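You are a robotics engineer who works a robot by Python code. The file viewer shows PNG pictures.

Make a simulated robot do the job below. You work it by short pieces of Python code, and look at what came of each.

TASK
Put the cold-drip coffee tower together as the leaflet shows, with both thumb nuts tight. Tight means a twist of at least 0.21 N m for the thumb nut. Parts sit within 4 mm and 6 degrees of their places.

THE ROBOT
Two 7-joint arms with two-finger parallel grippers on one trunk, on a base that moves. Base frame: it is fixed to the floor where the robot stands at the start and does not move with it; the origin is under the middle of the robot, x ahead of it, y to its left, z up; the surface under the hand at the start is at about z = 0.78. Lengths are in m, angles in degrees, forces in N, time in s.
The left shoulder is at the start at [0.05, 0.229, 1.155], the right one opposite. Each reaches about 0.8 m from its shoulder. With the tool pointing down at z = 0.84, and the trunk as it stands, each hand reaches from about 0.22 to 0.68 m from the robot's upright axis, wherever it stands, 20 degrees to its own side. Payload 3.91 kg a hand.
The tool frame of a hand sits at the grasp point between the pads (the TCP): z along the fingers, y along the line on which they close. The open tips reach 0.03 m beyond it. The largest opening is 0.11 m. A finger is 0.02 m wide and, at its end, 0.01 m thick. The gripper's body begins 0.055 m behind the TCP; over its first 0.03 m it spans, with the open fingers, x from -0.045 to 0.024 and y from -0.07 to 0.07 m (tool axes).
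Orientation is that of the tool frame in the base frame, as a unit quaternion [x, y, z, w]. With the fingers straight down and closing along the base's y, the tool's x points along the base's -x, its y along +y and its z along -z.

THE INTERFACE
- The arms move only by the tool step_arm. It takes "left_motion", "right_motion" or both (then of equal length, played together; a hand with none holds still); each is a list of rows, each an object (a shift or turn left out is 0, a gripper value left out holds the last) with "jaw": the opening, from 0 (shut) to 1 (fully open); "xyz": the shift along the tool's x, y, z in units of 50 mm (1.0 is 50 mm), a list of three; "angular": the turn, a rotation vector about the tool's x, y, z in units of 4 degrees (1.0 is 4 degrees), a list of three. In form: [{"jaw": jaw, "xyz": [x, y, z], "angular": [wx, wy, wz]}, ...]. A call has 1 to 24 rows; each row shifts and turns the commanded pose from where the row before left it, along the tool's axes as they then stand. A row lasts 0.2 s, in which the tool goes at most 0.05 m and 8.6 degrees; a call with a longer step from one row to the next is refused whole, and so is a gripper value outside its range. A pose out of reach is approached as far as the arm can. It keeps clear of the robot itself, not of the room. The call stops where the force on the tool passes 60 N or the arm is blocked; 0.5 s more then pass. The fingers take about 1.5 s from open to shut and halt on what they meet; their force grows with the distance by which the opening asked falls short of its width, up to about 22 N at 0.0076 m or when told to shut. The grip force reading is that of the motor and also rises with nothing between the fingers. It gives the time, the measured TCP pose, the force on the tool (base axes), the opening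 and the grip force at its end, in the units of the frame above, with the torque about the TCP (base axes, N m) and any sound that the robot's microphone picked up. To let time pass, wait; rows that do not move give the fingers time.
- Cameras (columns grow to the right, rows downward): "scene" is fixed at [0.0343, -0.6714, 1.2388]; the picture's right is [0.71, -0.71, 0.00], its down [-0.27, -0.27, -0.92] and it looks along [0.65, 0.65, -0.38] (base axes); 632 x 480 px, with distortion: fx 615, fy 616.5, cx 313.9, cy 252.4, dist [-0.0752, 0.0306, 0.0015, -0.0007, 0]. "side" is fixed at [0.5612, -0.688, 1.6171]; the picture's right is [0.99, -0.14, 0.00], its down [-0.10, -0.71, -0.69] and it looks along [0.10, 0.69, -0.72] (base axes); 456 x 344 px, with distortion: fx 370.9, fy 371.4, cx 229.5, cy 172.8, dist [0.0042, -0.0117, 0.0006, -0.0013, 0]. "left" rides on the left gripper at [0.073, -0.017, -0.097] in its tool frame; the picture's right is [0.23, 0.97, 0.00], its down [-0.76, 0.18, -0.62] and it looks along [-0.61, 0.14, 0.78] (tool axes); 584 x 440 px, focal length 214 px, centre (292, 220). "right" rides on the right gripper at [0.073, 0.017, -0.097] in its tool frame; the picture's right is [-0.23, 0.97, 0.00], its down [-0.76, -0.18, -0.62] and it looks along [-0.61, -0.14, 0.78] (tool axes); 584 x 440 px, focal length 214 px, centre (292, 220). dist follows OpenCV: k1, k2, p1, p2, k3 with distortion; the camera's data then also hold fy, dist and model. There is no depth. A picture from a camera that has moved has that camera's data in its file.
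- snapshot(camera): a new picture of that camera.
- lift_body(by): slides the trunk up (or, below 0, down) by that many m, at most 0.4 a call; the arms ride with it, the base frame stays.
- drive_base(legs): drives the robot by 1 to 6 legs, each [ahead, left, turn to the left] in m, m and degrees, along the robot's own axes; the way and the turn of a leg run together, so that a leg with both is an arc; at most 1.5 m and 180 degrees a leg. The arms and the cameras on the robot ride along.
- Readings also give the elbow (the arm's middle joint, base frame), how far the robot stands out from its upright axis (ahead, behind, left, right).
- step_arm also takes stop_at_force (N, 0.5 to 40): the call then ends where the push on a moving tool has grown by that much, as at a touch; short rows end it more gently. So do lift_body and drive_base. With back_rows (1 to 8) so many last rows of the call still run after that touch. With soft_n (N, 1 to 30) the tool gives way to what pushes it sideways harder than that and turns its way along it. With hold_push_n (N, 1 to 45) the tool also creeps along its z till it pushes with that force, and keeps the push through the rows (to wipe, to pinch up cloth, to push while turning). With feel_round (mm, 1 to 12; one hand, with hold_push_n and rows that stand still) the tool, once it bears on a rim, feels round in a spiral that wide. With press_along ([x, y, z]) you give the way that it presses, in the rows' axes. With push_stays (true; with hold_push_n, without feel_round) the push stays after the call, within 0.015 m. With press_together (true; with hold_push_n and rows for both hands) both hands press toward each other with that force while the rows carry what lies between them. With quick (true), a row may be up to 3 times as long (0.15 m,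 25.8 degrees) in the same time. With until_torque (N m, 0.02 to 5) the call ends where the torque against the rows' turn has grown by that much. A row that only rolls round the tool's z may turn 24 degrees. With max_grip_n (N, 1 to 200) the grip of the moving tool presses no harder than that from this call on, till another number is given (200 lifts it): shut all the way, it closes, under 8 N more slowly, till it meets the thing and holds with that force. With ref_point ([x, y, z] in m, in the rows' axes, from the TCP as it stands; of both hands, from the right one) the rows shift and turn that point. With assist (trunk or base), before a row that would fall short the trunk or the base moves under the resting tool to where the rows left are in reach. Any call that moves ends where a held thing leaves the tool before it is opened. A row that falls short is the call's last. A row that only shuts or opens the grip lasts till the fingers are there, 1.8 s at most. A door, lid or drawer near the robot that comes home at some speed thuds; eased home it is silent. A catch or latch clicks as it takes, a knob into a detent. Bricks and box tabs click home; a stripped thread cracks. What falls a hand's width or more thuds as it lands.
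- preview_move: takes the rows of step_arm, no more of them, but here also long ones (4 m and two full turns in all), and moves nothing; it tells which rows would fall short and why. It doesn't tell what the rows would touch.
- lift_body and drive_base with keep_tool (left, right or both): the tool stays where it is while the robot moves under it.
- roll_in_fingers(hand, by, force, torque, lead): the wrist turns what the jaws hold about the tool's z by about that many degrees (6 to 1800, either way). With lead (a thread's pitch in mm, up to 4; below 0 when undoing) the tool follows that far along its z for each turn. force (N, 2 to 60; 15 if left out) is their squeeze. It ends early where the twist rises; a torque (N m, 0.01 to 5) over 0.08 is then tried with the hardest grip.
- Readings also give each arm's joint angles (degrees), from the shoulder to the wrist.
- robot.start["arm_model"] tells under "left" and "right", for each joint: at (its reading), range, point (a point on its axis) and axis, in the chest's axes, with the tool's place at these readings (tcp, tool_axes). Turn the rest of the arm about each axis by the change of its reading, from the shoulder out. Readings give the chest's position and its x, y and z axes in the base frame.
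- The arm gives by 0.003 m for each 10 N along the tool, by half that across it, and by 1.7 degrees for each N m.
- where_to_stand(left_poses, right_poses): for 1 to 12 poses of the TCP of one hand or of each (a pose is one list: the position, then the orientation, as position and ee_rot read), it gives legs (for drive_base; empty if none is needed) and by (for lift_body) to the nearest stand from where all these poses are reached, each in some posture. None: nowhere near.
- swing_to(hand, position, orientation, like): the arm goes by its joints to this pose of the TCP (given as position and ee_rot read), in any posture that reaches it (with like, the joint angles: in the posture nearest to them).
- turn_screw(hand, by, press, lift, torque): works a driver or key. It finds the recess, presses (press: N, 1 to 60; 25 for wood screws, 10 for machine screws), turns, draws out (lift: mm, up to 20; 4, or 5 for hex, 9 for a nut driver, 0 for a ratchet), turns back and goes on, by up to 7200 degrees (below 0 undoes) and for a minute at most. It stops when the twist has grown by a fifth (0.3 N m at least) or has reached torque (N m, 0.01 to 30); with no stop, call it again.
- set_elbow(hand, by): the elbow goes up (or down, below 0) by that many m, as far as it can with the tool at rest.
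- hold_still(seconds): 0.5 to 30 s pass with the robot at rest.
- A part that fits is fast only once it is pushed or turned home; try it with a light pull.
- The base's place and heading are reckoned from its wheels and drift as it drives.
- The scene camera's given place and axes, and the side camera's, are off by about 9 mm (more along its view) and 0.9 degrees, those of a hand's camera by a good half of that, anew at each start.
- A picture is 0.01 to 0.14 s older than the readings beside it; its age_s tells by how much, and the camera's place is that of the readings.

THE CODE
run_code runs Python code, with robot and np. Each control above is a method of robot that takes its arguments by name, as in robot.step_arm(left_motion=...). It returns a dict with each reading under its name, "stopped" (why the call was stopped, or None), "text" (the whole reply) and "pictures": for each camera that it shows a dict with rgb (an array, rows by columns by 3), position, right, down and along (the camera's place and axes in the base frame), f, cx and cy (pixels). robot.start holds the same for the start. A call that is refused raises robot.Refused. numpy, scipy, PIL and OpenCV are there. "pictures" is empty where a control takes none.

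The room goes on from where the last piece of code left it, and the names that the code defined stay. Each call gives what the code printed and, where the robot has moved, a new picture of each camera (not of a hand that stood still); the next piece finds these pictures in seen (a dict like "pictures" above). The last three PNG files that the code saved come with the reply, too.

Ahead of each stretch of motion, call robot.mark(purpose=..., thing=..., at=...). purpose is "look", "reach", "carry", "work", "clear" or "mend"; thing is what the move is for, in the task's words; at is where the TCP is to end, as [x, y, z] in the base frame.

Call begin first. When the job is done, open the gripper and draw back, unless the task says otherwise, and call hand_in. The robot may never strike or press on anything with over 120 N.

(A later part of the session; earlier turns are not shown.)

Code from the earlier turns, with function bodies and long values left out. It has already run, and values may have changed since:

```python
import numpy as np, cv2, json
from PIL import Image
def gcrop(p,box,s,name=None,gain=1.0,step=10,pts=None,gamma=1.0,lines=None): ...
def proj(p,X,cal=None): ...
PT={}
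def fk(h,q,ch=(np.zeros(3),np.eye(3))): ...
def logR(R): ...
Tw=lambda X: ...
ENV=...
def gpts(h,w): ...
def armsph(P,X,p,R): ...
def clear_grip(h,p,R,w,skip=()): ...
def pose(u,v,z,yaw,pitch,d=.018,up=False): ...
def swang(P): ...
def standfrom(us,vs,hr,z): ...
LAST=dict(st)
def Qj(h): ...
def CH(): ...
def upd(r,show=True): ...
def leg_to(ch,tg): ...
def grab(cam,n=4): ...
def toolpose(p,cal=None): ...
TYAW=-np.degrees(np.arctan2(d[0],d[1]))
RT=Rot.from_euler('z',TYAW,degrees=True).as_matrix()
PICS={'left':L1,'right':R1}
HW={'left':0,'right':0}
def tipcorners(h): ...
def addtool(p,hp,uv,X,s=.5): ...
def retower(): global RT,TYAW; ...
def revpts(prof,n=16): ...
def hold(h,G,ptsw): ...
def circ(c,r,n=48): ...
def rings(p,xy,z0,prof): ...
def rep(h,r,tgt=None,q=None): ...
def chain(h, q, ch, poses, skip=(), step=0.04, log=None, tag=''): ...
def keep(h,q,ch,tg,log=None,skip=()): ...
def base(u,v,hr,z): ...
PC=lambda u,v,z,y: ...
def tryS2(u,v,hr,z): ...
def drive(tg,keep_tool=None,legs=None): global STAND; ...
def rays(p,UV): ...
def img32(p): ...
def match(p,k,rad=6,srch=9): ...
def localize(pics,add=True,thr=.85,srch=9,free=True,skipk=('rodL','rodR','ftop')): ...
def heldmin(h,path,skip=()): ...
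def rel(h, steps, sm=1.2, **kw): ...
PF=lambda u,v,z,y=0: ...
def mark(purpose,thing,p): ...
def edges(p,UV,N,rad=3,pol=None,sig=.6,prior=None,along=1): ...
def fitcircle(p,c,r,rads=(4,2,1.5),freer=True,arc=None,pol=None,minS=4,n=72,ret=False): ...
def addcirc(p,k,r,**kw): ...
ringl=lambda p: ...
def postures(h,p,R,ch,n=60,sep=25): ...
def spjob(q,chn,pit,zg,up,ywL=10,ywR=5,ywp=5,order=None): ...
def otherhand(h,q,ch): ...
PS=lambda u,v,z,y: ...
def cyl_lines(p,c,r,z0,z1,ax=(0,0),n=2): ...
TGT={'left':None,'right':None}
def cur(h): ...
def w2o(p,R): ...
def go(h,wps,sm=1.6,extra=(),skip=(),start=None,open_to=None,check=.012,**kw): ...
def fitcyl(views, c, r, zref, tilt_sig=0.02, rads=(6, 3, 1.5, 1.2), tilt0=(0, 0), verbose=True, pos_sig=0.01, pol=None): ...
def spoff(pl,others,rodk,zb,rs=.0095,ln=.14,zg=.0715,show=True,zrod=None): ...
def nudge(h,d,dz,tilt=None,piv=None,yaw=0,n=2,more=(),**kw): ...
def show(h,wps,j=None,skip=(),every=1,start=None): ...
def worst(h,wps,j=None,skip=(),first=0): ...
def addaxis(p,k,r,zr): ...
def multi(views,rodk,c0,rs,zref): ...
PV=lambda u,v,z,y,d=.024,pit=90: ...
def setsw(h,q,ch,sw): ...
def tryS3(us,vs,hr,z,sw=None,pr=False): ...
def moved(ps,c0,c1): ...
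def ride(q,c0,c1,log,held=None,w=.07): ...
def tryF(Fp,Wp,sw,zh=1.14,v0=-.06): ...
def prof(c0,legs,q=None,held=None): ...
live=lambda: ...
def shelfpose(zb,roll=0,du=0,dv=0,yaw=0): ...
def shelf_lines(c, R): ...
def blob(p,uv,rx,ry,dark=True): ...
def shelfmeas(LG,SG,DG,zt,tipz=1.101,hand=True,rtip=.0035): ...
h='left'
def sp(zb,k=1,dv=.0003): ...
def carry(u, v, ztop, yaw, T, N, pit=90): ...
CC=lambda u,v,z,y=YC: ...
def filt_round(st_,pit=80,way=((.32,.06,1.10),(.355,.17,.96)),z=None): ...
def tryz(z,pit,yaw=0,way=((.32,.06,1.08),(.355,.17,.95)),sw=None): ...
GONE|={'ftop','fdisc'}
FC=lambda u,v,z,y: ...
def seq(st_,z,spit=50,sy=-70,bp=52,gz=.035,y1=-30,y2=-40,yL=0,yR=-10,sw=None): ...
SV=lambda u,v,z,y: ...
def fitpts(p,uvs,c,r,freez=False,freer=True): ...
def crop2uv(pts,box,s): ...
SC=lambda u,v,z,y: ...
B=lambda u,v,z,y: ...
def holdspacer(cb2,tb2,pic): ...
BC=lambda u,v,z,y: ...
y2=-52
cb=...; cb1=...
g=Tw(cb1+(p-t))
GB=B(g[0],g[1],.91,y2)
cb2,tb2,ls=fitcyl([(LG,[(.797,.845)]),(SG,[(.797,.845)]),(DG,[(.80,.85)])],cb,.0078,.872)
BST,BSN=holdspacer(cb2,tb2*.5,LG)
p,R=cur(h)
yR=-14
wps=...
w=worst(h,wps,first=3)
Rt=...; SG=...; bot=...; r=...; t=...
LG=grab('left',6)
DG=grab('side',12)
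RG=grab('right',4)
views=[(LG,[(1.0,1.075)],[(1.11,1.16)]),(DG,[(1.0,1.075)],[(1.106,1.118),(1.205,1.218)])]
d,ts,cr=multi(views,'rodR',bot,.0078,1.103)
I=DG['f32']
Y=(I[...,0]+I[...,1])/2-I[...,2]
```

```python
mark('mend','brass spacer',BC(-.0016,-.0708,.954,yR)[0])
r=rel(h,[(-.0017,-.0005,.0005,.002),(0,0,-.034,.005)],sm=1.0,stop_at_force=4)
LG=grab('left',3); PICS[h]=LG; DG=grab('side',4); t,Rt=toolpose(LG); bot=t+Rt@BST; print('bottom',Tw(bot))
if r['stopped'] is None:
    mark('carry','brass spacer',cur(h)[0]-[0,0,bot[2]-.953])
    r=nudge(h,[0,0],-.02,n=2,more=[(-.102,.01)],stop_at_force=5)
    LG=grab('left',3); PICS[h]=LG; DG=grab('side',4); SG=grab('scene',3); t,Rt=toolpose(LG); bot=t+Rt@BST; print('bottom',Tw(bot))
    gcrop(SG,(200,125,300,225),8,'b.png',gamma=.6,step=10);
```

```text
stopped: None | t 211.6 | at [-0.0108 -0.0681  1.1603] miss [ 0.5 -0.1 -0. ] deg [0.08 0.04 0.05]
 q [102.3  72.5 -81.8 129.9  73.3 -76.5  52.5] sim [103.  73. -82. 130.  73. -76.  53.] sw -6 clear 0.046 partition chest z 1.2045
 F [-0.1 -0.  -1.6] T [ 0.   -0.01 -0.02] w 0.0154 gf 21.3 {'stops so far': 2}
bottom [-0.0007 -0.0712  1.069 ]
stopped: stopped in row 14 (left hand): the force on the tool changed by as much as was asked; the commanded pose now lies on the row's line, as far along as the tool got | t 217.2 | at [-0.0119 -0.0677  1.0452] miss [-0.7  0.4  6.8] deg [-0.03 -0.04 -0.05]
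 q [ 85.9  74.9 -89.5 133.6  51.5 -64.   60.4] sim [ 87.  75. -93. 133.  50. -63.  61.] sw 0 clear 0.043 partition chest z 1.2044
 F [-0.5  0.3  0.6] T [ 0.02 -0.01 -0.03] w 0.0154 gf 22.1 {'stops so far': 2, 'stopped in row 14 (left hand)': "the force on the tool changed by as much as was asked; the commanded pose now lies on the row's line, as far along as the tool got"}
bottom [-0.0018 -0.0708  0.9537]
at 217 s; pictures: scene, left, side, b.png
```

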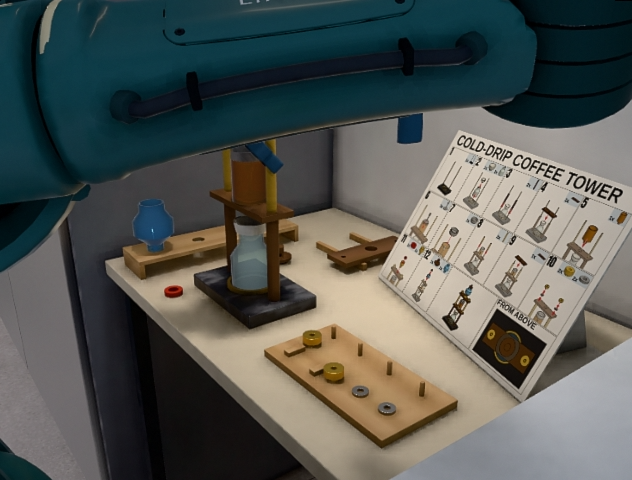

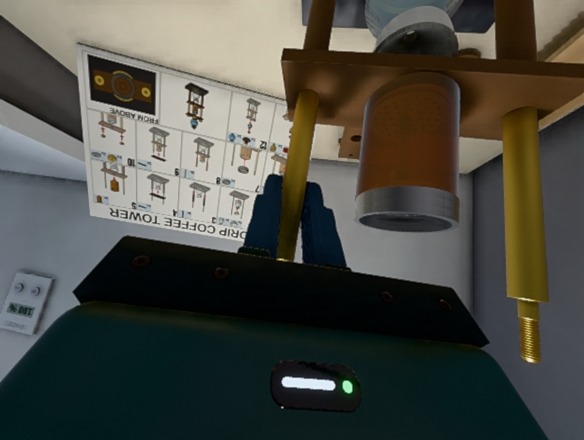

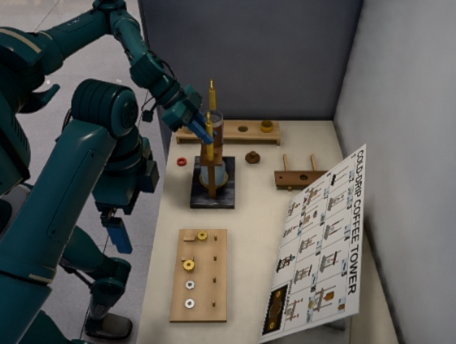

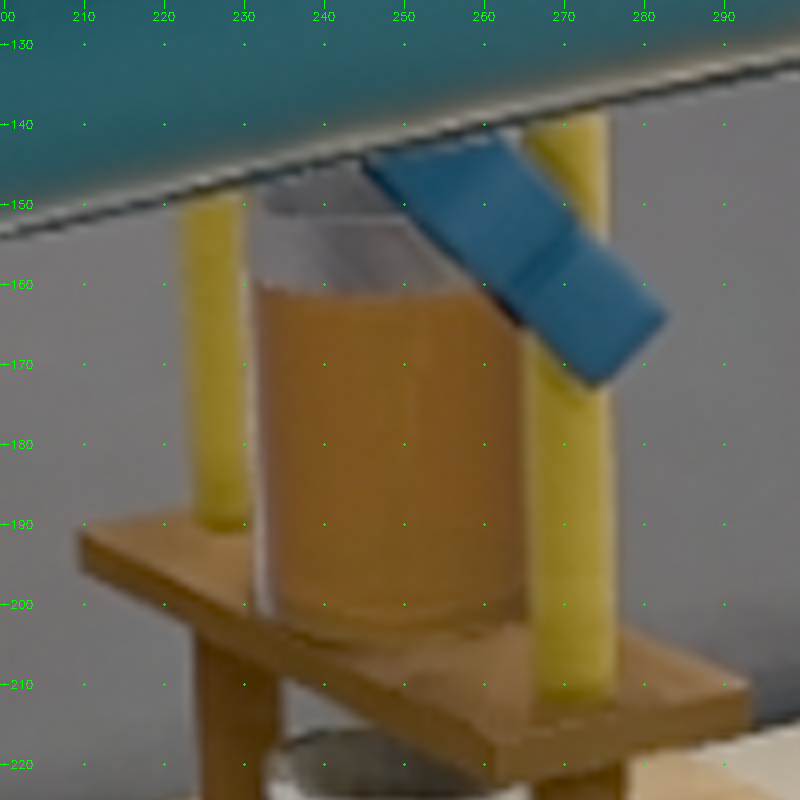

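```python
ENV['bsR']=('c',0,-.0702,.008,.953,1.0715)
ch0=CH(); q0=Qj(h); sB=Tw(PT['Bc'])
def fetchB(st_,z,pit,Wst=(-.40,-.05,-10),wz=None):
    log=[]; F=standfrom(*st_,z); c0=(np.r_[ch0[0][:2],z],ch0[1]); W=standfrom(*Wst,wz or z)
    q,*_=chain(h,q0,ch0,[B(0,-.0702,1.15,yR),pose(.04,-.03,1.14,-10,70,.024)],log=log,tag='up')
    ride(q,c0,F,log)
    q,*_=chain(h,q,F,[PV(.25,0,1.0,-5,.024,pit),PV(sB[0]-.009,sB[1],.86,1,.024,pit),PV(sB[0]-.009,sB[1],.80,1,.024,pit)],log=log,tag='fetch'); qg=q.copy()
    cg=clear_grip(h,*PV(sB[0]-.009,sB[1],.80,1,.024,pit),.08,skip=('shelfB',))
    print(st_,z,pit,'base',np.round(Tw(F[0])[:2],3),' '.join(log),np.round(qg).astype(int),cg)
for st_ in[(-.25,.002,-19),(-.28,0,-15),(-.31,-.01,-12),(-.28,.03,-20)]:
    for z in(1.205,1.23):
        for pit in(90,78): fetchB(st_,z,pit)
```

```text
(-0.25, 0.002, -19) 1.205 90 base [-0.372 -0.198] up[43 part|10 j4|sw-8] ride{'arm': (56, 'parti'), 'hand': (36, 'rodR'), 'cam': (236, ''), 'r': (155, 'self')} fetch[7 rodL|22 j6|sw9] [ 70  48 -94  60  88 -68  33] [(0.0249, 'leaflet'), (0.0135, 'table')]
(-0.25, 0.002, -19) 1.205 78 base [-0.372 -0.198] up[43 part|10 j4|sw-8] ride{'arm': (56, 'parti'), 'hand': (36, 'rodR'), 'cam': (236, ''), 'r': (155, 'self')} fetch[27 rodL|24 j6|sw11] [ 70  55 -96  75  75 -57  47] [(0.0255, 'leaflet'), (0.0116, 'table')]
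(-0.25, 0.002, -19) 1.23 90 base [-0.372 -0.198] up[43 part|10 j4|sw-8] ride{'arm': (56, 'parti'), 'hand': (59, 'rodR'), 'cam': (235, ''), 'r': (155, 'self')} fetch[2 rodL|23 j6|sw10] [ 68  45 -94  56  88 -65  31] [(0.0249, 'leaflet'), (0.0135, 'table')]
(-0.25, 0.002, -19) 1.23 78 base [-0.372 -0.198] up[43 part|10 j4|sw-8] ride{'arm': (56, 'parti'), 'hand': (59, 'rodR'), 'cam': (235, ''), 'r': (155, 'self')} fetch[25 rodL|24 j6|sw12] [ 68  53 -97  71  75 -54  46] [(0.0255, 'leaflet'), (0.0116, 'table')]
(-0.28, 0, -15) 1.205 90 base [-0.388 -0.208] up[43 part|10 j4|sw-8] ride{'arm': (44, 'parti'), 'hand': (36, 'rodR'), 'cam': (236, ''), 'r': (155, 'self')} fetch[-25 rodL|22 j6|sw6] [ 71  38 -92  46  88 -70  25] [(0.0249, 'leaflet'), (0.0135, 'table')]
(-0.28, 0, -15) 1.205 78 base [-0.388 -0.208] up[43 part|10 j4|sw-8] ride{'arm': (44, 'parti'), 'hand': (36, 'rodR'), 'cam': (236, ''), 'r': (155, 'self')} fetch[3 rodL|24 j6|sw8] [ 70  46 -94  65  77 -58  39] [(0.0255, 'leaflet'), (0.0116, 'table')]
(-0.28, 0, -15) 1.23 90 base [-0.388 -0.208] up[43 part|10 j4|sw-8] ride{'arm': (44, 'parti'), 'hand': (59, 'rodR'), 'cam': (235, ''), 'r': (155, 'self')} fetch[-37 rodL|23 j6|sw7] [ 68  35 -92  41  89 -67  23] [(0.0249, 'leaflet'), (0.0135, 'table')]
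(-0.28, 0, -15) 1.23 78 base [-0.388 -0.208] up[43 part|10 j4|sw-8] ride{'arm': (44, 'parti'), 'hand': (59, 'rodR'), 'cam': (235, ''), 'r': (155, 'self')} fetch[0 rodL|25 j6|sw9] [ 68  44 -95  61  77 -55  38] [(0.0255, 'leaflet'), (0.0116, 'table')]
(-0.31, -0.01, -12) 1.205 90 base [-0.407 -0.224] up[43 part|10 j4|sw-8] ride{'arm': (43, 'parti'), 'hand': (36, 'rodR'), 'cam': (236, ''), 'r': (155, 'self')} fetch[-38 rodL|21 j4|sw4] [ 71  25 -90  24  90 -71  12] [(0.0249, 'leaflet'), (0.0135, 'table')]
(-0.31, -0.01, -12) 1.205 78 base [-0.407 -0.224] up[43 part|10 j4|sw-8] ride{'arm': (43, 'parti'), 'hand': (36, 'rodR'), 'cam': (236, ''), 'r': (155, 'self')} fetch[-27 rodL|24 j6|sw6] [ 70  39 -92  52  80 -58  30] [(0.0255, 'leaflet'), (0.0116, 'table')]
(-0.31, -0.01, -12) 1.23 90 base [-0.407 -0.224] up[43 part|10 j4|sw-8] ride{'arm': (43, 'parti'), 'hand': (59, 'rodR'), 'cam': (235, ''), 'r': (155, 'self')} fetch[-27 rodL|5 j4|sw-82] [ 69  17 -88   7  92 -69   3] [(0.0249, 'leaflet'), (0.0135, 'table')]
(-0.31, -0.01, -12) 1.23 78 base [-0.407 -0.224] up[43 part|10 j4|sw-8] ride{'arm': (43, 'parti'), 'hand': (59, 'rodR'), 'cam': (235, ''), 'r': (155, 'self')} fetch[-34 rodL|24 j6|sw7] [ 68  36 -92  48  81 -56  28] [(0.0255, 'leaflet'), (0.0116, 'table')]
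(-0.28, 0.03, -20) 1.205 90 base [-0.405 -0.168] up[43 part|10 j4|sw-8] ride{'arm': (34, 'parti'), 'hand': (36, 'rodR'), 'cam': (236, ''), 'r': (155, 'self')} fetch[-11 rodL|22 j6|sw7] [ 71  39 -92  46  89 -69  28] [(0.0249, 'leaflet'), (0.0135, 'table')]
(-0.28, 0.03, -20) 1.205 78 base [-0.405 -0.168] up[43 part|10 j4|sw-8] ride{'arm': (34, 'parti'), 'hand': (36, 'rodR'), 'cam': (236, ''), 'r': (155, 'self')} fetch[16 rodL|24 j6|sw9] [ 70  48 -94  65  77 -58  43] [(0.0255, 'leaflet'), (0.0116, 'table')]
(-0.28, 0.03, -20) 1.23 90 base [-0.405 -0.168] up[43 part|10 j4|sw-8] ride{'arm': (34, 'parti'), 'hand': (59, 'rodR'), 'cam': (235, ''), 'r': (155, 'self')} fetch[-24 rodL|23 j6|sw8] [ 68  36 -92  41  90 -67  26] [(0.0249, 'leaflet'), (0.0135, 'table')]
(-0.28, 0.03, -20) 1.23 78 base [-0.405 -0.168] up[43 part|10 j4|sw-8] ride{'arm': (34, 'parti'), 'hand': (59, 'rodR'), 'cam': (235, ''), 'r': (155, 'self')} fetch[11 rodL|25 j6|sw10] [ 68  46 -95  61  77 -55  42] [(0.0255, 'leaflet'), (0.0116, 'table')]
at 217 s; pictures: none, as the robot has not moved
```

```python
def fetchB(bs,z,pit,sw=None):
    log=[]; F=base(*bs,z); c0=(np.r_[ch0[0][:2],z],ch0[1])
    q,*_=chain(h,q0,ch0,[B(0,-.0702,1.15,yR),pose(.04,-.03,1.14,-10,70,.024)])
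    ride(q,c0,F,log)
    if sw is not None: q=setsw(h,q,F,sw)
    q,*_=chain(h,q,F,[PV(.25,0,1.0,-5,.024,pit),PV(sB[0]-.009,sB[1],.86,1,.024,pit),PV(sB[0]-.009,sB[1],.80,1,.024,pit)],log=log,tag='fetch'); qg=q.copy()
    print(bs,z,pit,sw,' '.join(log)[:48],log[-1],np.round(qg).astype(int))
for bs in[(-.385,-.2,-19),(-.385,-.16,-19),(-.39,-.14,-22)]:
    for pit in(90,80,72):
        for sw in(None,12): fetchB(bs,1.205,pit,sw)
```

```text
(-0.385, -0.2, -19) 1.205 90 None ride{'arm': (58, 'parti'), 'hand': (36, 'rodR'), fetch[-5 rodL|22 j6|sw9] [ 70  45 -93  54  89 -68  30]
(-0.385, -0.2, -19) 1.205 90 12 ride{'arm': (58, 'parti'), 'hand': (36, 'rodR'), fetch[11 rodL|19 j3|sw35] [  85   41 -126   54  113  -56   27]
(-0.385, -0.2, -19) 1.205 80 None ride{'arm': (58, 'parti'), 'hand': (36, 'rodR'), fetch[15 rodL|24 j6|sw10] [ 70  52 -95  68  79 -59  41]
(-0.385, -0.2, -19) 1.205 80 12 ride{'arm': (58, 'parti'), 'hand': (36, 'rodR'), fetch[33 rodL|16 j3|sw35] [  89   47 -130   68   99  -45   42]
(-0.385, -0.2, -19) 1.205 72 None ride{'arm': (58, 'parti'), 'hand': (36, 'rodR'), fetch[18 rodL|25 j6|sw12] [ 69  56 -97  77  68 -52  51]
(-0.385, -0.2, -19) 1.205 72 12 ride{'arm': (58, 'parti'), 'hand': (36, 'rodR'), fetch[30 rodL|13 j3|sw36] [  91   49 -133   77   83  -37   57]
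(-0.385, -0.16, -19) 1.205 90 None ride{'arm': (19, 'parti'), 'hand': (36, 'rodR'), fetch[13 rodL|22 j6|sw7] [ 71  41 -93  54  87 -69  34]
(-0.385, -0.16, -19) 1.205 90 12 ride{'arm': (19, 'parti'), 'hand': (36, 'rodR'), fetch[24 rodL|20 j3|sw34] [  85   37 -126   54  112  -57   31]
(-0.385, -0.16, -19) 1.205 80 None ride{'arm': (19, 'parti'), 'hand': (36, 'rodR'), fetch[24 part|24 j6|sw9] [ 71  47 -95  68  77 -60  46]
(-0.385, -0.16, -19) 1.205 80 12 ride{'arm': (19, 'parti'), 'hand': (36, 'rodR'), fetch[25 part|17 j3|sw34] [  89   42 -130   68   98  -45   46]
(-0.385, -0.16, -19) 1.205 72 None ride{'arm': (19, 'parti'), 'hand': (36, 'rodR'), fetch[20 part|25 j6|sw10] [ 70  51 -97  76  66 -54  56]
(-0.385, -0.16, -19) 1.205 72 12 ride{'arm': (19, 'parti'), 'hand': (36, 'rodR'), fetch[20 part|14 j3|sw35] [  91   44 -133   76   82  -39   62]
(-0.39, -0.14, -22) 1.205 90 None ride{'arm': (18, 'parti'), 'hand': (36, 'rodR'), fetch[20 rodL|22 j6|sw8] [ 71  43 -93  56  87 -69  36]
(-0.39, -0.14, -22) 1.205 90 12 ride{'arm': (18, 'parti'), 'hand': (36, 'rodR'), fetch[24 part|19 j3|sw34] [  86   39 -127   56  112  -56   34]
(-0.39, -0.14, -22) 1.205 80 None ride{'arm': (18, 'parti'), 'hand': (36, 'rodR'), fetch[20 part|23 j6|sw9] [ 70  49 -95  69  77 -60  48]
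(-0.39, -0.14, -22) 1.205 80 12 ride{'arm': (18, 'parti'), 'hand': (36, 'rodR'), fetch[20 part|16 j3|sw35] [  90   44 -130   69   97  -45   49]
(-0.39, -0.14, -22) 1.205 72 None ride{'arm': (18, 'parti'), 'hand': (36, 'rodR'), fetch[17 part|25 j6|sw11] [ 70  53 -97  78  65 -55  59]
(-0.39, -0.14, -22) 1.205 72 12 ride{'arm': (18, 'parti'), 'hand': (36, 'rodR'), fetch[17 part|13 j3|sw36] [  91   46 -133   78   80  -39   65]
at 217 s; pictures: none, as the robot has not moved
```

```python
FB=base(-.386,-.175,-19.5,1.205)
w1,w2,n1,n2,vv,gk,gl,ld=[Tw(PT[k]) for k in('w1','w2','nut1','nut2','valve','gasket','globe','lid')]
ENV0=dict(ENV)
def rest(st_,z,yt=-70,yr=-60,verbose=False):
    log=[]; W=standfrom(*st_,z); Fz=(np.r_[FB[0][:2],z],FB[1])
    q,*_=chain(h,q0,ch0,[B(0,-.0702,1.15,yR),pose(.04,-.03,1.14,-10,70,.024)])
    back=moved(PV(0.03,0,1.135,-80,.024,80),W,Fz); back=(back[0]-[0,0,z-1.205],back[1])
    q,*_=chain(h,q,FB,[PV(.25,0,1.0,-5,.024,80),PV(sB[0],sB[1],.80,1,.024,80),PV(.25,0,1.0,-5,.024,80),back],log=log,tag='B')
    ride(q,Fz,W,log); log.pop()
    q,*_=chain(h,q,W,[PV(0,0,1.11,-90,.024,80),PV(0,0,1.076,-90,.024,80),PV(0,0,1.13,-85,.024,85)],log=log,tag='sh')
    om=1
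    for P,v in((w1,.07),(w2,-.07),(n1,.07),(n2,-.07)):
        for i,G in enumerate([PV(.03,-.13,1.13,yt,.03),PV(P[0]+.02,P[1]+.04,.9,yt,.03),PV(P[0],P[1],.793,yt,.03),PV(P[0]+.02,P[1]+.04,.9,yt,.03),PV(.03,-.13,1.13,yt,.03),PV(0,v,1.12,yr,.03),PV(0,v,1.082,yr,.03),PV(0,v,1.125,yr,.03)]):
            if i==0: l2=[]; wc=1; wm=999
            q,c_,m_,e_=chain(h,q,W,[G]); wc=min(wc,c_); wm=min(wm,m_ if e_<.002 else -1)
            if i in(1,2): 
                oh=LAST['chest position']
        log.append('[%d|%d|sw%d q6 %d]'%(wc*1000,wm,swang(fk(h,q,W)[2]),q[5]))
    q,*_=chain(h,q,W,[pose(.1,.13,1.12,-30,70,.024),pose(vv[0],vv[1],.9,-20,65,.024),pose(vv[0],vv[1],.828,-20,65,.024),pose(vv[0],vv[1],.9,-20,65,.024),pose(.1,.13,1.14,-30,65,.024),pose(0,0,1.13,-30,65,.024),pose(0,0,1.093,-30,65,.024)],log=log,tag='valve')
    q,*_=chain(h,q,W,[pose(0,0,1.14,-30,70,.024),PV(-.1,.1,1.1,-40,.03,85),PV(gk[0],gk[1],.785,-40,.03,85),PV(-.1,.1,1.12,-40,.03,85),PV(0,0,1.13,-40,.03,85),PV(0,0,1.10,-40,.03,85)],log=log,tag='gask')
    q,*_=chain(h,q,W,[PV(0,0,1.14,-40,.03,80),PV(gl[0],gl[1]-.03,1.05,-20,.02,65),PV(gl[0],gl[1],.90,-20,.02,65),PV(gl[0],gl[1]-.03,1.1,-20,.02,65),PV(0,0,1.22,-20,.02,65),PV(0,0,1.18,-20,.02,65)],log=log,tag='globe')
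    q,*_=chain(h,q,W,[PV(0,0,1.23,-20,.02,65),PV(.12,.12,1.15,-40,.02,60),PV(ld[0],ld[1],.806,-40,.02,55),PV(.12,.12,1.2,-40,.02,55),PV(0,0,1.24,-30,.02,55),PV(0,0,1.205,-30,.02,55)],log=log,tag='lid')
    print(st_,z,' '.join(log))
for z in(1.205,1.24):
    for st_ in[(-.40,-.05,-10),(-.38,-.07,-12),(-.37,-.04,-16),(-.40,-.08,-4)]: rest(st_,z)
```

```text
(-0.4, -0.05, -10) 1.205 B[23 rodL|12 j6|sw-11] sh[50 part|8 j6|sw-10] [34|4|sw-11 q6 -110] [38|5|sw-6 q6 -106] [4|4|sw-11 q6 -110] [30|5|sw-5 q6 -106] valve[14 part|10 j6|sw-7] gask[36 part|5 j6|sw-8] globe[14 part|12 j6|sw-16] lid[36 part|12 j6|sw-18]
(-0.38, -0.07, -12) 1.205 B[1 part|10 j6|sw-12] sh[56 part|7 j6|sw-12] [18|2|sw-13 q6 -112] [18|3|sw-7 q6 -107] [1|2|sw-13 q6 -112] [21|3|sw-7 q6 -107] valve[14 part|9 j6|sw-8] gask[47 part|3 j6|sw-9] globe[14 part|11 j6|sw-18] lid[41 shel|10 j6|sw-20]
(-0.37, -0.04, -16) 1.205 B[-5 part|11 j6|sw-12] sh[31 part|7 j6|sw-12] [10|2|sw-13 q6 -112] [9|3|sw-7 q6 -107] [-6|2|sw-13 q6 -112] [10|3|sw-7 q6 -107] valve[13 part|9 j6|sw-9] gask[16 part|2 j6|sw-9] globe[14 part|10 j6|sw-18] lid[16 part|8 j6|sw-21]
(-0.4, -0.08, -4) 1.205 B[23 rodL|11 j6|sw-11] sh[72 part|8 j6|sw-10] [36|5|sw-10 q6 -109] [38|5|sw-5 q6 -106] [9|5|sw-10 q6 -109] [35|5|sw-5 q6 -106] valve[15 part|7 j4|E3|sw-7] gask[52 shel|5 j6|sw-7] globe[14 part|13 j6|sw-15] lid[41 shel|14 j6|sw-18]
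(-0.4, -0.05, -10) 1.24 B[21 part|16 j6|sw-8] sh[48 part|13 j6|sw-8] [41|9|sw-8 q6 -105] [49|10|sw-4 q6 -102] [6|9|sw-8 q6 -105] [36|10|sw-4 q6 -102] valve[14 part|9 j4|sw-4] gask[36 part|11 j6|sw-5] globe[14 part|17 j6|sw-12] lid[36 part|17 j6|sw-14]
(-0.38, -0.07, -12) 1.24 B[-3 part|15 j6|sw-9] sh[55 part|12 j6|sw-9] [28|8|sw-10 q6 -106] [29|8|sw-5 q6 -103] [4|8|sw-10 q6 -106] [26|8|sw-5 q6 -103] valve[14 part|14 j6|sw-5] gask[47 part|9 j6|sw-6] globe[14 part|16 j6|sw-14] lid[41 shel|16 j6|sw-16]
(-0.37, -0.04, -16) 1.24 B[-10 part|16 j6|sw-9] sh[29 part|12 j6|sw-9] [19|7|sw-10 q6 -107] [21|8|sw-5 q6 -103] [-3|7|sw-10 q6 -107] [16|8|sw-5 q6 -103] valve[13 part|14 j6|sw-5] gask[16 part|9 j6|sw-6] globe[14 part|16 j6|sw-14] lid[16 part|14 j6|sw-16]
(-0.4, -0.08, -4) 1.24 B[23 rodL|16 j6|sw-8] sh[71 part|13 j6|sw-7] [44|9|sw-8 q6 -105] [48|10|sw-4 q6 -102] [11|10|sw-7 q6 -104] [40|10|sw-4 q6 -102] valve[11 part|1 j4|E242|sw-158] gask[31 part|0 j3|E413|sw-129] globe[64 part|0 j3|E372|sw-131] lid[11 part|0 j3|E311|sw-146]
at 217 s; pictures: none, as the robot has not moved
```

```python
def rest(st_,z,sw=8,yt=-70,yr=-60,ub=.03):
    log=[]; W=standfrom(*st_,z); Fz=(np.r_[FB[0][:2],z],FB[1])
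    q,*_=chain(h,q0,ch0,[B(0,-.0702,1.15,yR),pose(.04,-.03,1.14,-10,70,.024)])
    q=setsw(h,q,FB,sw)
    back=moved(PV(ub,-.02,1.135,-70,.024,80),W,Fz); back=(back[0]-[0,0,z-1.205],back[1])
    q,*_=chain(h,q,FB,[PV(.25,0,1.0,-5,.024,80),PV(sB[0],sB[1],.80,1,.024,80),PV(.25,0,1.0,-5,.024,80),back],log=log,tag='B')
    q,*_=chain(h,q,W,[PV(0,0,1.11,-90,.024,80),PV(0,0,1.076,-90,.024,80),PV(0,0,1.13,-85,.024,85)],log=log,tag='sh')
    for P,v in((w1,.07),(w2,-.07),(n1,.07),(n2,-.07)):
        wc=(1,''); wm=999
        for i,G in enumerate([PV(.0,-.16,1.12,yt,.03),PV(P[0],P[1]-.0,.92,yt,.03),PV(P[0],P[1],.793,yt,.03),PV(P[0],P[1],.92,yt,.03),PV(.0,-.16,1.12,yt,.03),PV(0,v,1.12,yr,.03),PV(0,v,1.082,yr,.03),PV(0,v,1.125,yr,.03)]):
            l2=[]; q,c_,m_,e_=chain(h,q,W,[G],log=l2); wc=min(wc,(c_,l2[0].split()[1][:4]+str(i))); wm=min(wm,m_ if e_<.002 else -1)
        log.append('[%d %s|%d|sw%d]'%(wc[0]*1000,wc[1],wm,swang(fk(h,q,W)[2])))
    q,*_=chain(h,q,W,[pose(.1,.11,1.12,-20,70,.024),pose(vv[0],vv[1]-.02,.92,0,65,.024),pose(vv[0],vv[1],.828,0,65,.024),pose(vv[0],vv[1]-.02,.92,0,65,.024),pose(.1,.11,1.14,-20,65,.024),pose(0,0,1.13,-30,65,.024),pose(0,0,1.093,-30,65,.024)],log=log,tag='valve')
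    q,*_=chain(h,q,W,[pose(0,0,1.14,-30,70,.024),PV(-.1,.08,1.1,-40,.03,85),PV(gk[0],gk[1],.785,-40,.03,85),PV(-.1,.08,1.12,-40,.03,85),PV(0,0,1.13,-40,.03,85),PV(0,0,1.10,-40,.03,85)],log=log,tag='gask')
    q,*_=chain(h,q,W,[PV(0,0,1.14,-40,.03,80),PV(gl[0],gl[1]-.05,1.05,0,.02,65),PV(gl[0],gl[1],.90,0,.02,65),PV(gl[0],gl[1]-.05,1.1,0,.02,65),PV(0,0,1.22,-20,.02,65),PV(0,0,1.18,-20,.02,65)],log=log,tag='globe')
    q,*_=chain(h,q,W,[PV(0,0,1.23,-20,.02,65),PV(.12,.11,1.15,-40,.02,60),PV(ld[0],ld[1],.806,-40,.02,55),PV(.12,.11,1.2,-40,.02,55),PV(0,0,1.24,-30,.02,55),PV(0,0,1.205,-30,.02,55)],log=log,tag='lid')
    print(st_,z,' '.join(log))
for z in(1.205,1.235):
    for st_ in[(-.40,-.05,-10),(-.39,-.08,-8),(-.40,-.07,-4),(-.38,-.10,-6)]: rest(st_,z)
```

```text
(-0.4, -0.05, -10) 1.205 B[32 part|21 j3|sw3] sh[50 part|18 j6|sw2] [43 part6|13|sw0] [58 part0|15|sw12] [13 rodR2|13|sw0] [46 rodR2|15|sw12] valve[36 part|20 j3|sw-2] gask[36 part|0 j3|sw3] globe[37 part|16 j3|sw-8] lid[36 part|21 j6|sw-14]
(-0.39, -0.08, -8) 1.205 B[22 part|21 j3|sw2] sh[68 part|17 j6|sw0] [39 rodR2|11|sw-1] [52 rodR2|14|sw10] [12 rodR2|12|sw0] [43 rodR2|14|sw10] valve[45 part|21 j3|sw-5] gask[52 shel|2 j3|sw0] globe[44 part|17 j6|sw-11] lid[40 shel|18 j6|sw-17]
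(-0.4, -0.07, -4) 1.205 B[35 rodL|21 j3|sw5] sh[64 part|19 j6|sw4] [46 rodR2|15|sw3] [60 rodR2|16|sw13] [15 rodR2|15|sw3] [47 rodR2|17|sw14] valve[44 part|24 j3|sw0] gask[52 shel|0 j3|sw7] globe[44 part|11 j3|sw-4] lid[40 shel|25 j6|sw-10]
(-0.38, -0.1, -6) 1.205 B[16 part|21 j3|sw1] sh[80 part|16 j6|sw0] [34 rodR2|11|sw-2] [47 rodR2|13|sw9] [11 rodR2|11|sw-2] [40 rodR2|13|sw9] valve[45 part|21 j3|sw-7] gask[52 shel|2 j6|sw-2] globe[44 part|17 j6|sw-13] lid[40 shel|17 j6|sw-18]
(-0.4, -0.05, -10) 1.235 B[27 part|21 j3|sw5] sh[48 part|22 j6|sw3] [41 part6|17|sw1] [54 part0|18|sw13] [14 rodR2|17|sw2] [52 rodR2|19|sw13] valve[36 part|20 j3|sw0] gask[36 part|0 j3|sw4] globe[36 part|11 j3|sw-6] lid[36 part|20 j5|sw-12]
(-0.39, -0.08, -8) 1.235 B[17 part|21 j3|sw3] sh[66 part|20 j6|sw2] [48 rodR2|15|sw0] [62 rodR2|17|sw11] [14 rodR2|16|sw0] [49 rodR2|18|sw12] valve[45 part|20 j3|sw-3] gask[52 shel|1 j3|sw1] globe[44 part|13 j3|sw-10] lid[40 shel|19 j5|sw-15]
(-0.4, -0.07, -4) 1.235 B[35 rodL|21 j3|sw6] sh[63 part|23 j6|sw5] [54 rodR2|18|sw4] [69 part0|15|sw14] [17 rodR2|19|sw5] [53 rodR2|19|sw14] valve[45 part|23 j3|sw1] gask[52 shel|0 j3|sw9] globe[44 part|6 j3|sw-2] lid[40 shel|20 j5|sw-9]
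(-0.38, -0.1, -6) 1.235 B[11 part|21 j3|sw3] sh[79 part|20 j6|sw1] [42 rodR2|14|sw0] [56 rodR2|17|sw10] [12 rodR2|15|sw0] [45 rodR2|17|sw11] valve[46 part|20 j3|sw-5] gask[52 shel|1 j3|sw0] globe[44 part|14 j3|sw-11] lid[40 shel|18 j5|sw-16]
at 217 s; pictures: none, as the robot has not moved
```

```python
def other2(q,ch):
    p,R,P,X=fk('right',Qj('right'),ch); S=armsph(P,X,p,R); G_=np.vstack(gpts('right',.11))[::3]@R.T+p; A_=np.vstack([S,np.c_[G_,0*G_[:,0]]])
    p,R,P,X=fk('left',q,ch); S=armsph(P,X,p,R); G_=np.vstack(gpts('left',.05))[::5]@R.T+p; B_=np.vstack([S,np.c_[G_,0*G_[:,0]]])
    return (np.linalg.norm(A_[:,None,:3]-B_[None,:,:3],axis=2)-A_[:,None,3]-B_[None,:,3]).min()
for z in(1.235,1.26):
  for st_ in[(-.40,-.05,-10),(-.40,-.07,-4),(-.41,-.07,-8),(-.42,-.07,-10),(-.41,-.09,-8)]:
    W=standfrom(*st_,z); q,*_=chain(h,q0,W,[PV(0,0,1.13,-60,.03)]); q=setsw(h,q,W,6); out=[]
    for G in[PV(-.02,-.16,1.12,-70,.03),PV(-.04,-.25,.95,-70,.03),PV(w2[0],w2[1]+.03,.86,-70,.03),PV(w2[0],w2[1],.83,-70,.03),PV(w2[0],w2[1],.793,-70,.03),PV(n1[0]-.01,n1[1]-.02,.84,-70,.03),PV(n1[0],n1[1],.797,-70,.03)]:
        l=[]; q,*_=chain(h,q,W,[G],log=l); out.append('%d%s'%(other2(q,W)*1000,l[0]))
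    qv,*_=chain(h,q,W,[PV(-.02,-.16,1.12,-70,.03),pose(.1,.11,1.12,-20,70,.024),pose(vv[0],vv[1],.828,0,62,.024)],log=l)
    print(z,st_,np.round(Tw(fk('right',Qj('right'),W)[0]),2),' '.join(out),np.round(qv).astype(int))
```

```text
1.235 (-0.4, -0.05, -10) [-0.1  -0.42  1.2 ] 145[79 part|21 j6|sw16] 66[102 rodR|29 j3|sw22] 49[70 rodR|27 j2|sw21] 54[67 rodR|21 j2|sw20] 77[68 rodR|19 j2|sw20] 134[34 rodR|21 j3|sw26] 178[14 rodR|20 j3|sw27] [  74   56 -117   42  125  -30  -16]
1.235 (-0.4, -0.07, -4) [-0.06 -0.41  1.2 ] 123[90 part|21 j6|sw14] 47[100 rodR|32 j6|sw20] 35[65 rodR|25 j2|sw19] 44[62 rodR|19 j2|sw17] 69[63 rodR|17 j2|sw17] 119[34 rodR|23 j2|sw23] 163[16 rodR|22 j3|sw25] [  71   50 -110   35  124  -34  -22]
1.235 (-0.41, -0.07, -8) [-0.1  -0.43  1.2 ] 153[94 part|20 j6|sw14] 73[103 rodR|30 j3|sw21] 52[74 rodR|29 j2|sw20] 58[71 rodR|22 j2|sw19] 82[73 rodR|20 j2|sw18] 139[38 rodR|23 j3|sw24] 183[21 rodR|21 j3|sw26] [  69   49 -109   28  130  -36  -27]
1.235 (-0.42, -0.07, -10) [-0.12 -0.44  1.2 ] 171[99 part|20 j6|sw14] 89[105 rodR|30 j3|sw20] 62[81 rodR|30 j3|sw20] 70[79 rodR|24 j2|sw19] 92[84 rodR|22 j2|sw18] 152[42 rodR|24 j3|sw24] 195[25 rodR|22 j3|sw25] [  66   45 -105   17  134  -40  -33]
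1.235 (-0.41, -0.09, -8) [-0.1  -0.45  1.2 ] 172[106 part|21 j6|sw16] 92[109 rodR|27 j3|sw23] 57[81 rodR|27 j3|sw23] 68[77 rodR|25 j2|sw22] 92[74 rodR|23 j2|sw21] 155[43 rodR|20 j3|sw27] 197[24 rodR|18 j3|sw29] [  65   43 -107   10  140  -43  -39]
1.26 (-0.4, -0.05, -10) [-0.1  -0.42  1.23] 147[76 part|23 j6|sw15] 72[104 rodR|30 j3|sw21] 67[75 rodR|27 j2|sw19] 72[73 rodR|20 j2|sw17] 95[79 rodR|18 j2|sw17] 150[35 rodR|23 j3|sw24] 196[16 rodR|21 j3|sw25] [  67   52 -111   35  128  -30  -21]
1.26 (-0.4, -0.07, -4) [-0.06 -0.41  1.23] 125[87 part|23 j6|sw13] 55[101 rodR|32 j3|sw18] 57[70 rodR|25 j2|sw16] 64[68 rodR|19 j2|sw15] 87[73 rodR|17 j2|sw14] 137[35 rodR|23 j2|sw21] 182[18 rodR|23 j3|sw23] [  65   45 -104   26  127  -35  -29]
1.26 (-0.41, -0.07, -8) [-0.1  -0.43  1.23] 155[91 part|23 j6|sw14] 79[106 rodR|30 j3|sw20] 71[80 rodR|28 j2|sw18] 77[79 rodR|21 j2|sw17] 100[84 self|19 j2|sw16] 155[40 rodR|24 j3|sw23] 201[23 rodR|22 j3|sw25] [  62   41 -102   12  135  -39  -37]
1.26 (-0.42, -0.07, -10) [-0.12 -0.44  1.23] 172[96 part|23 j6|sw14] 94[108 rodR|30 j3|sw20] 84[88 rodR|30 j2|sw19] 86[87 rodR|23 j2|sw18] 108[86 self|20 j2|sw17] 168[44 rodR|24 j3|sw24] 212[27 rodR|23 j3|sw25] [  62   42 -102   12  136  -38  -36]
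1.26 (-0.41, -0.09, -8) [-0.1  -0.45  1.23] 174[103 part|22 j6|sw14] 98[109 rodR|29 j3|sw20] 80[83 rodR|29 j3|sw19] 86[80 rodR|25 j2|sw18] 110[82 rodR|23 j2|sw17] 170[44 rodR|23 j3|sw24] 214[26 rodR|21 j3|sw26] [  63   46 -105   18  136  -36  -36]
at 217 s; pictures: none, as the robot has not moved
```

```python
W3=standfrom(-.408,-.062,-9,1.235); print(Tw(W3[0]))
p,R=cur(h); rp=pose(.045,-.04,1.14,-10,72,.024)
wps=[(p+RT@np.array([-.003,0,.04]),R,None,.025),(*B(0,-.0702,1.165,yR),None,.04),(*rp,.08,.04)]
w=worst(h,wps,j=.026,first=4)
mark('clear','brass spacer',rp[0])
r=go(h,wps,open_to=.026)
q1=setsw(h,Qj(h),CH(),8); dz=fk(h,q1,CH())[2][3][2]-fk(h,Qj(h),CH())[2][3][2]; print('elbow',dz,np.round(q1))
mark('reach','upper shelf',PV(sB[0],sB[1],.80,1,.024,80)[0])
r=robot.set_elbow(hand=h,by=round(float(dz),3)); upd(r,False); TGT[h]=None; rep(h,r)
prof(CH(),[leg_to(CH(),FB)])
```

```text
[-0.4932 -0.2804  1.235 ]
8 rows {'arm': (0.043, 'partition', 1), 'body': (0.026, 'rodR', 1), 'joint': (9.919, 'j4', 2), 'ik': (-0.0, '', 8), 'other': (0.221, '', 3), 'fing': (0.019, 'rodR', 5)} end q [103  59 -81 102  89 -94  39]
stopped: None | t 219.6 | at [ 0.0385 -0.0394  1.1626] miss [ 0.8 -0.7 -0.2] deg [0.13 0.24 0.32]
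 q [102.7  59.  -81.  101.6  89.  -94.6  39.7] sim [103.  59. -81. 102.  89. -94.  39.] sw -8 clear 0.081 partition chest z 1.205
 F [-0.7  0.6 -0.3] T [0.   0.04 0.  ] w 0.0794 gf 0.0 {'stops so far': 2}
elbow 0.059125385325901725 [ 126.   58. -111.  102.   99.  -82.   39.]
stopped: None | t 220.7 | at [ 0.0391 -0.039   1.162 ]
 q [ 125.8   57.8 -111.   101.8   98.6  -82.    39. ] sim None sw 8 clear 0.081 partition chest z 1.2051
 F [ 0.5  0.5 -0.2] T [-0.01  0.02 -0.01] w 0.0794 gf 0.0 {'stops so far': 2}
[[0.0771, 0.119, -12.55]] arm [72, 66, 60, 56, 53, 51] hand [58, 78, 99, 120, 133, 142] elbow [-0.036  0.212  1.305] tcp [ 0.179 -0.062  1.163]
at 221 s; pictures: scene, left, side
```

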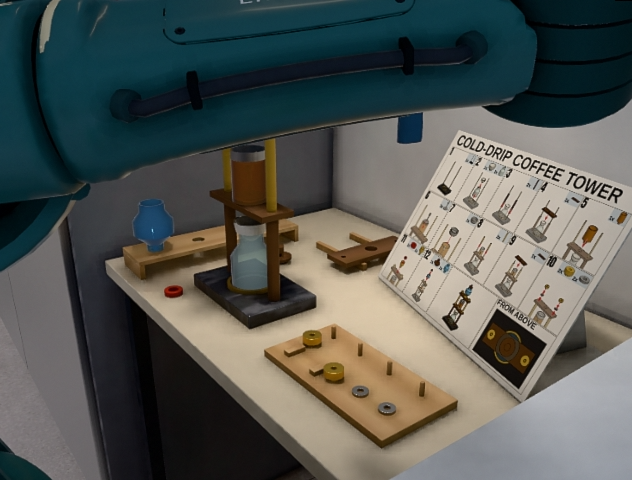

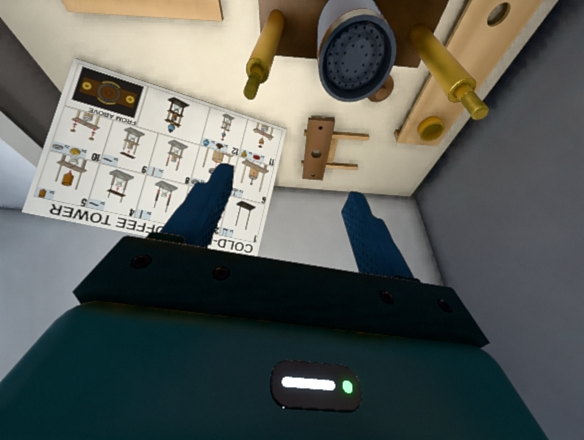

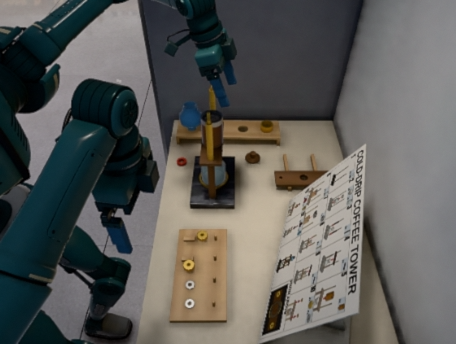

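```python
r=drive(FB); TGT['left']=None
LG=grab('left',3); RG=grab('right',3); _=localize([LG,RG]); PICS['left']=LG; PICS['right']=RG
print(Tw(CH()[0]),np.degrees(logR(CH()[1]))[2]-TYAW,Tw(cur(h)[0]))
SP=80
wps=[(*PV(.25,0,1.0,-5,.024,SP),None,.045),(*PV(sB[0]-.003,sB[1],.848,1.2,.024,SP),None,.035)]
w=worst(h,wps); w=worst(h,wps+[(*PV(sB[0],sB[1],.80,1.2,.024,SP),None,.02)],skip=('shelfB',))
```

```text
legs [[0.0771, 0.119, -12.55]]
stopped: None base [-0.3856 -0.1755  1.2055] hr -19.3 {'stops so far': 2}
  left [ 0.1796 -0.0603  1.1617] [ 125.6   57.8 -110.8  101.7   98.6  -82.2   39. ] clear 0.051 partition w 0.0794
  right [-0.0282 -0.3902  1.1706] [  97.    26.7  -69.7  101.6  -78.4  111.5 -101.8] clear 0.156 self w 0.1099
rejected []
used 15 ['B1', 'Bc', 'TBL', 'B2', 'nut1', 'nut2', 'w1', 'w2', 'tFR', 'tBR', 'tBL', 'bBR', 'B1', 'Bc', 'B2'] rms 0.40 shift at tower mm [-0.4  0.6  0. ] deg -0.08 pic err [array([-0.3, -0.2, -0.1]), array([ 0.3,  0.2, -0.5])]
[-0.3863 -0.1744  1.2055] -19.42574521896117 [ 0.1789 -0.0602  1.1616]
10 rows {'arm': (0.049, 'partition', 2), 'body': (0.037, 'leaflet', 10), 'fing': (0.028, 'leaflet', 10), 'joint': (25.414, 'j3', 10), 'ik': (-0.0, '', 10), 'other': (0.261, '', 1)} end q [  91   49 -122   72   93  -54   45]
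13 rows {'arm': (0.033, 'rodL', 13), 'body': (0.025, 'leaflet', 13), 'fing': (0.012, 'table', 13), 'joint': (25.4, 'j3', 10), 'ik': (-0.0, '', 13), 'other': (0.261, '', 1)} end q [  84   45 -121   65   94  -49   43]
at 223 s; pictures: scene, right, left, side
```

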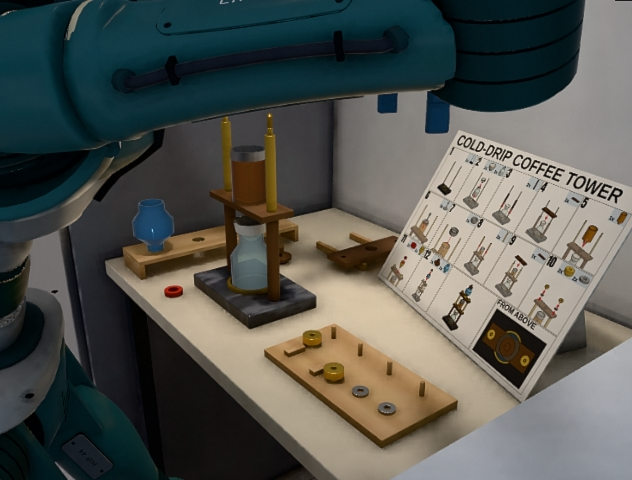

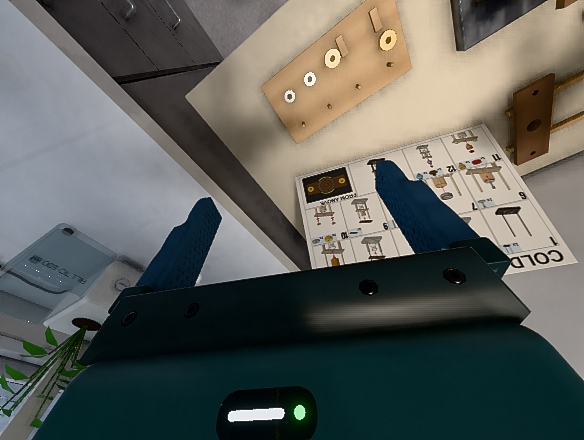

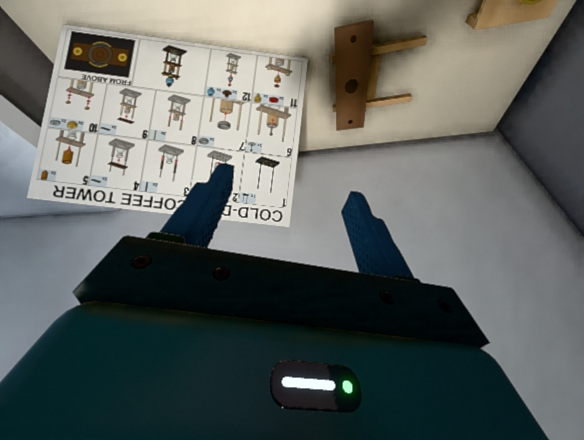

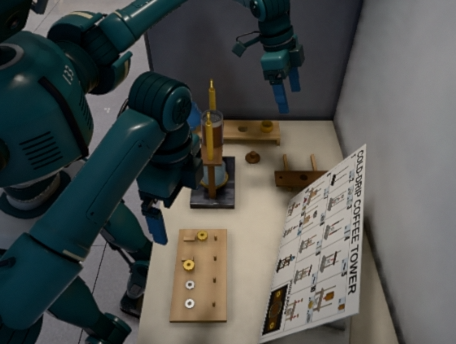

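```python
r=go(h,wps)
LG=grab('left',4); PICS[h]=LG; SG=grab('scene',3); DG=grab('side',3)
cB={}
for k,rr in(('B1',.005),('Bc',.0124),('B2',.005)):
    cB[k],_=fitcircle(LG,np.r_[PT[k][:2],.8042],rr,rads=(4,2,1.5))
ex=cB['B2']-cB['B1']; print('span',np.linalg.norm(ex),'yaw',np.degrees(np.arctan2(*(ex@RT)[1::-1]))); ex/=np.linalg.norm(ex)
RB=np.array([ex,np.cross([0,0,1],ex),[0,0,1]]).T
gcrop(LG,(200,20,400,260),4,'a.png',gamma=.7,step=20,lines=[proj(LG,L) for L in shelf_lines(cB['Bc'],RB)]);
gcrop(SG,(305,215,405,290),9,'b.png',gamma=.7,step=10);
```

```text
stopped: None | t 225.2 | at [0.2656 0.0082 0.8726] miss [-0.5  0.   1. ] deg [-0.23  0.09  0.14]
 q [  90.5   49.1 -120.1   71.9   92.6  -54.5   45.1] sim [  91.   49. -122.   72.   93.  -54.   45.] sw 25 clear 0.055 rodL chest z 1.2059
 F [-0.1  0.1  0.3] T [ 0.02  0.03 -0.01] w 0.0794 gf 0.2 {'stops so far': 2}
  circle [0.2046 0.0069 0.8042] moved mm [0.9 0.2] r 0.0049 inl 72/72
  circle [0.2745 0.0086 0.8042] moved mm [1.2 0.3] r 0.0123 inl 67/72
  circle [0.3445 0.0103 0.8042] moved mm [1.4 0.8] r 0.0044 inl 72/72
span 0.13992897840385338 yaw 1.3699912338880487
at 225 s; pictures: scene, left, side, a.png, b.png
```

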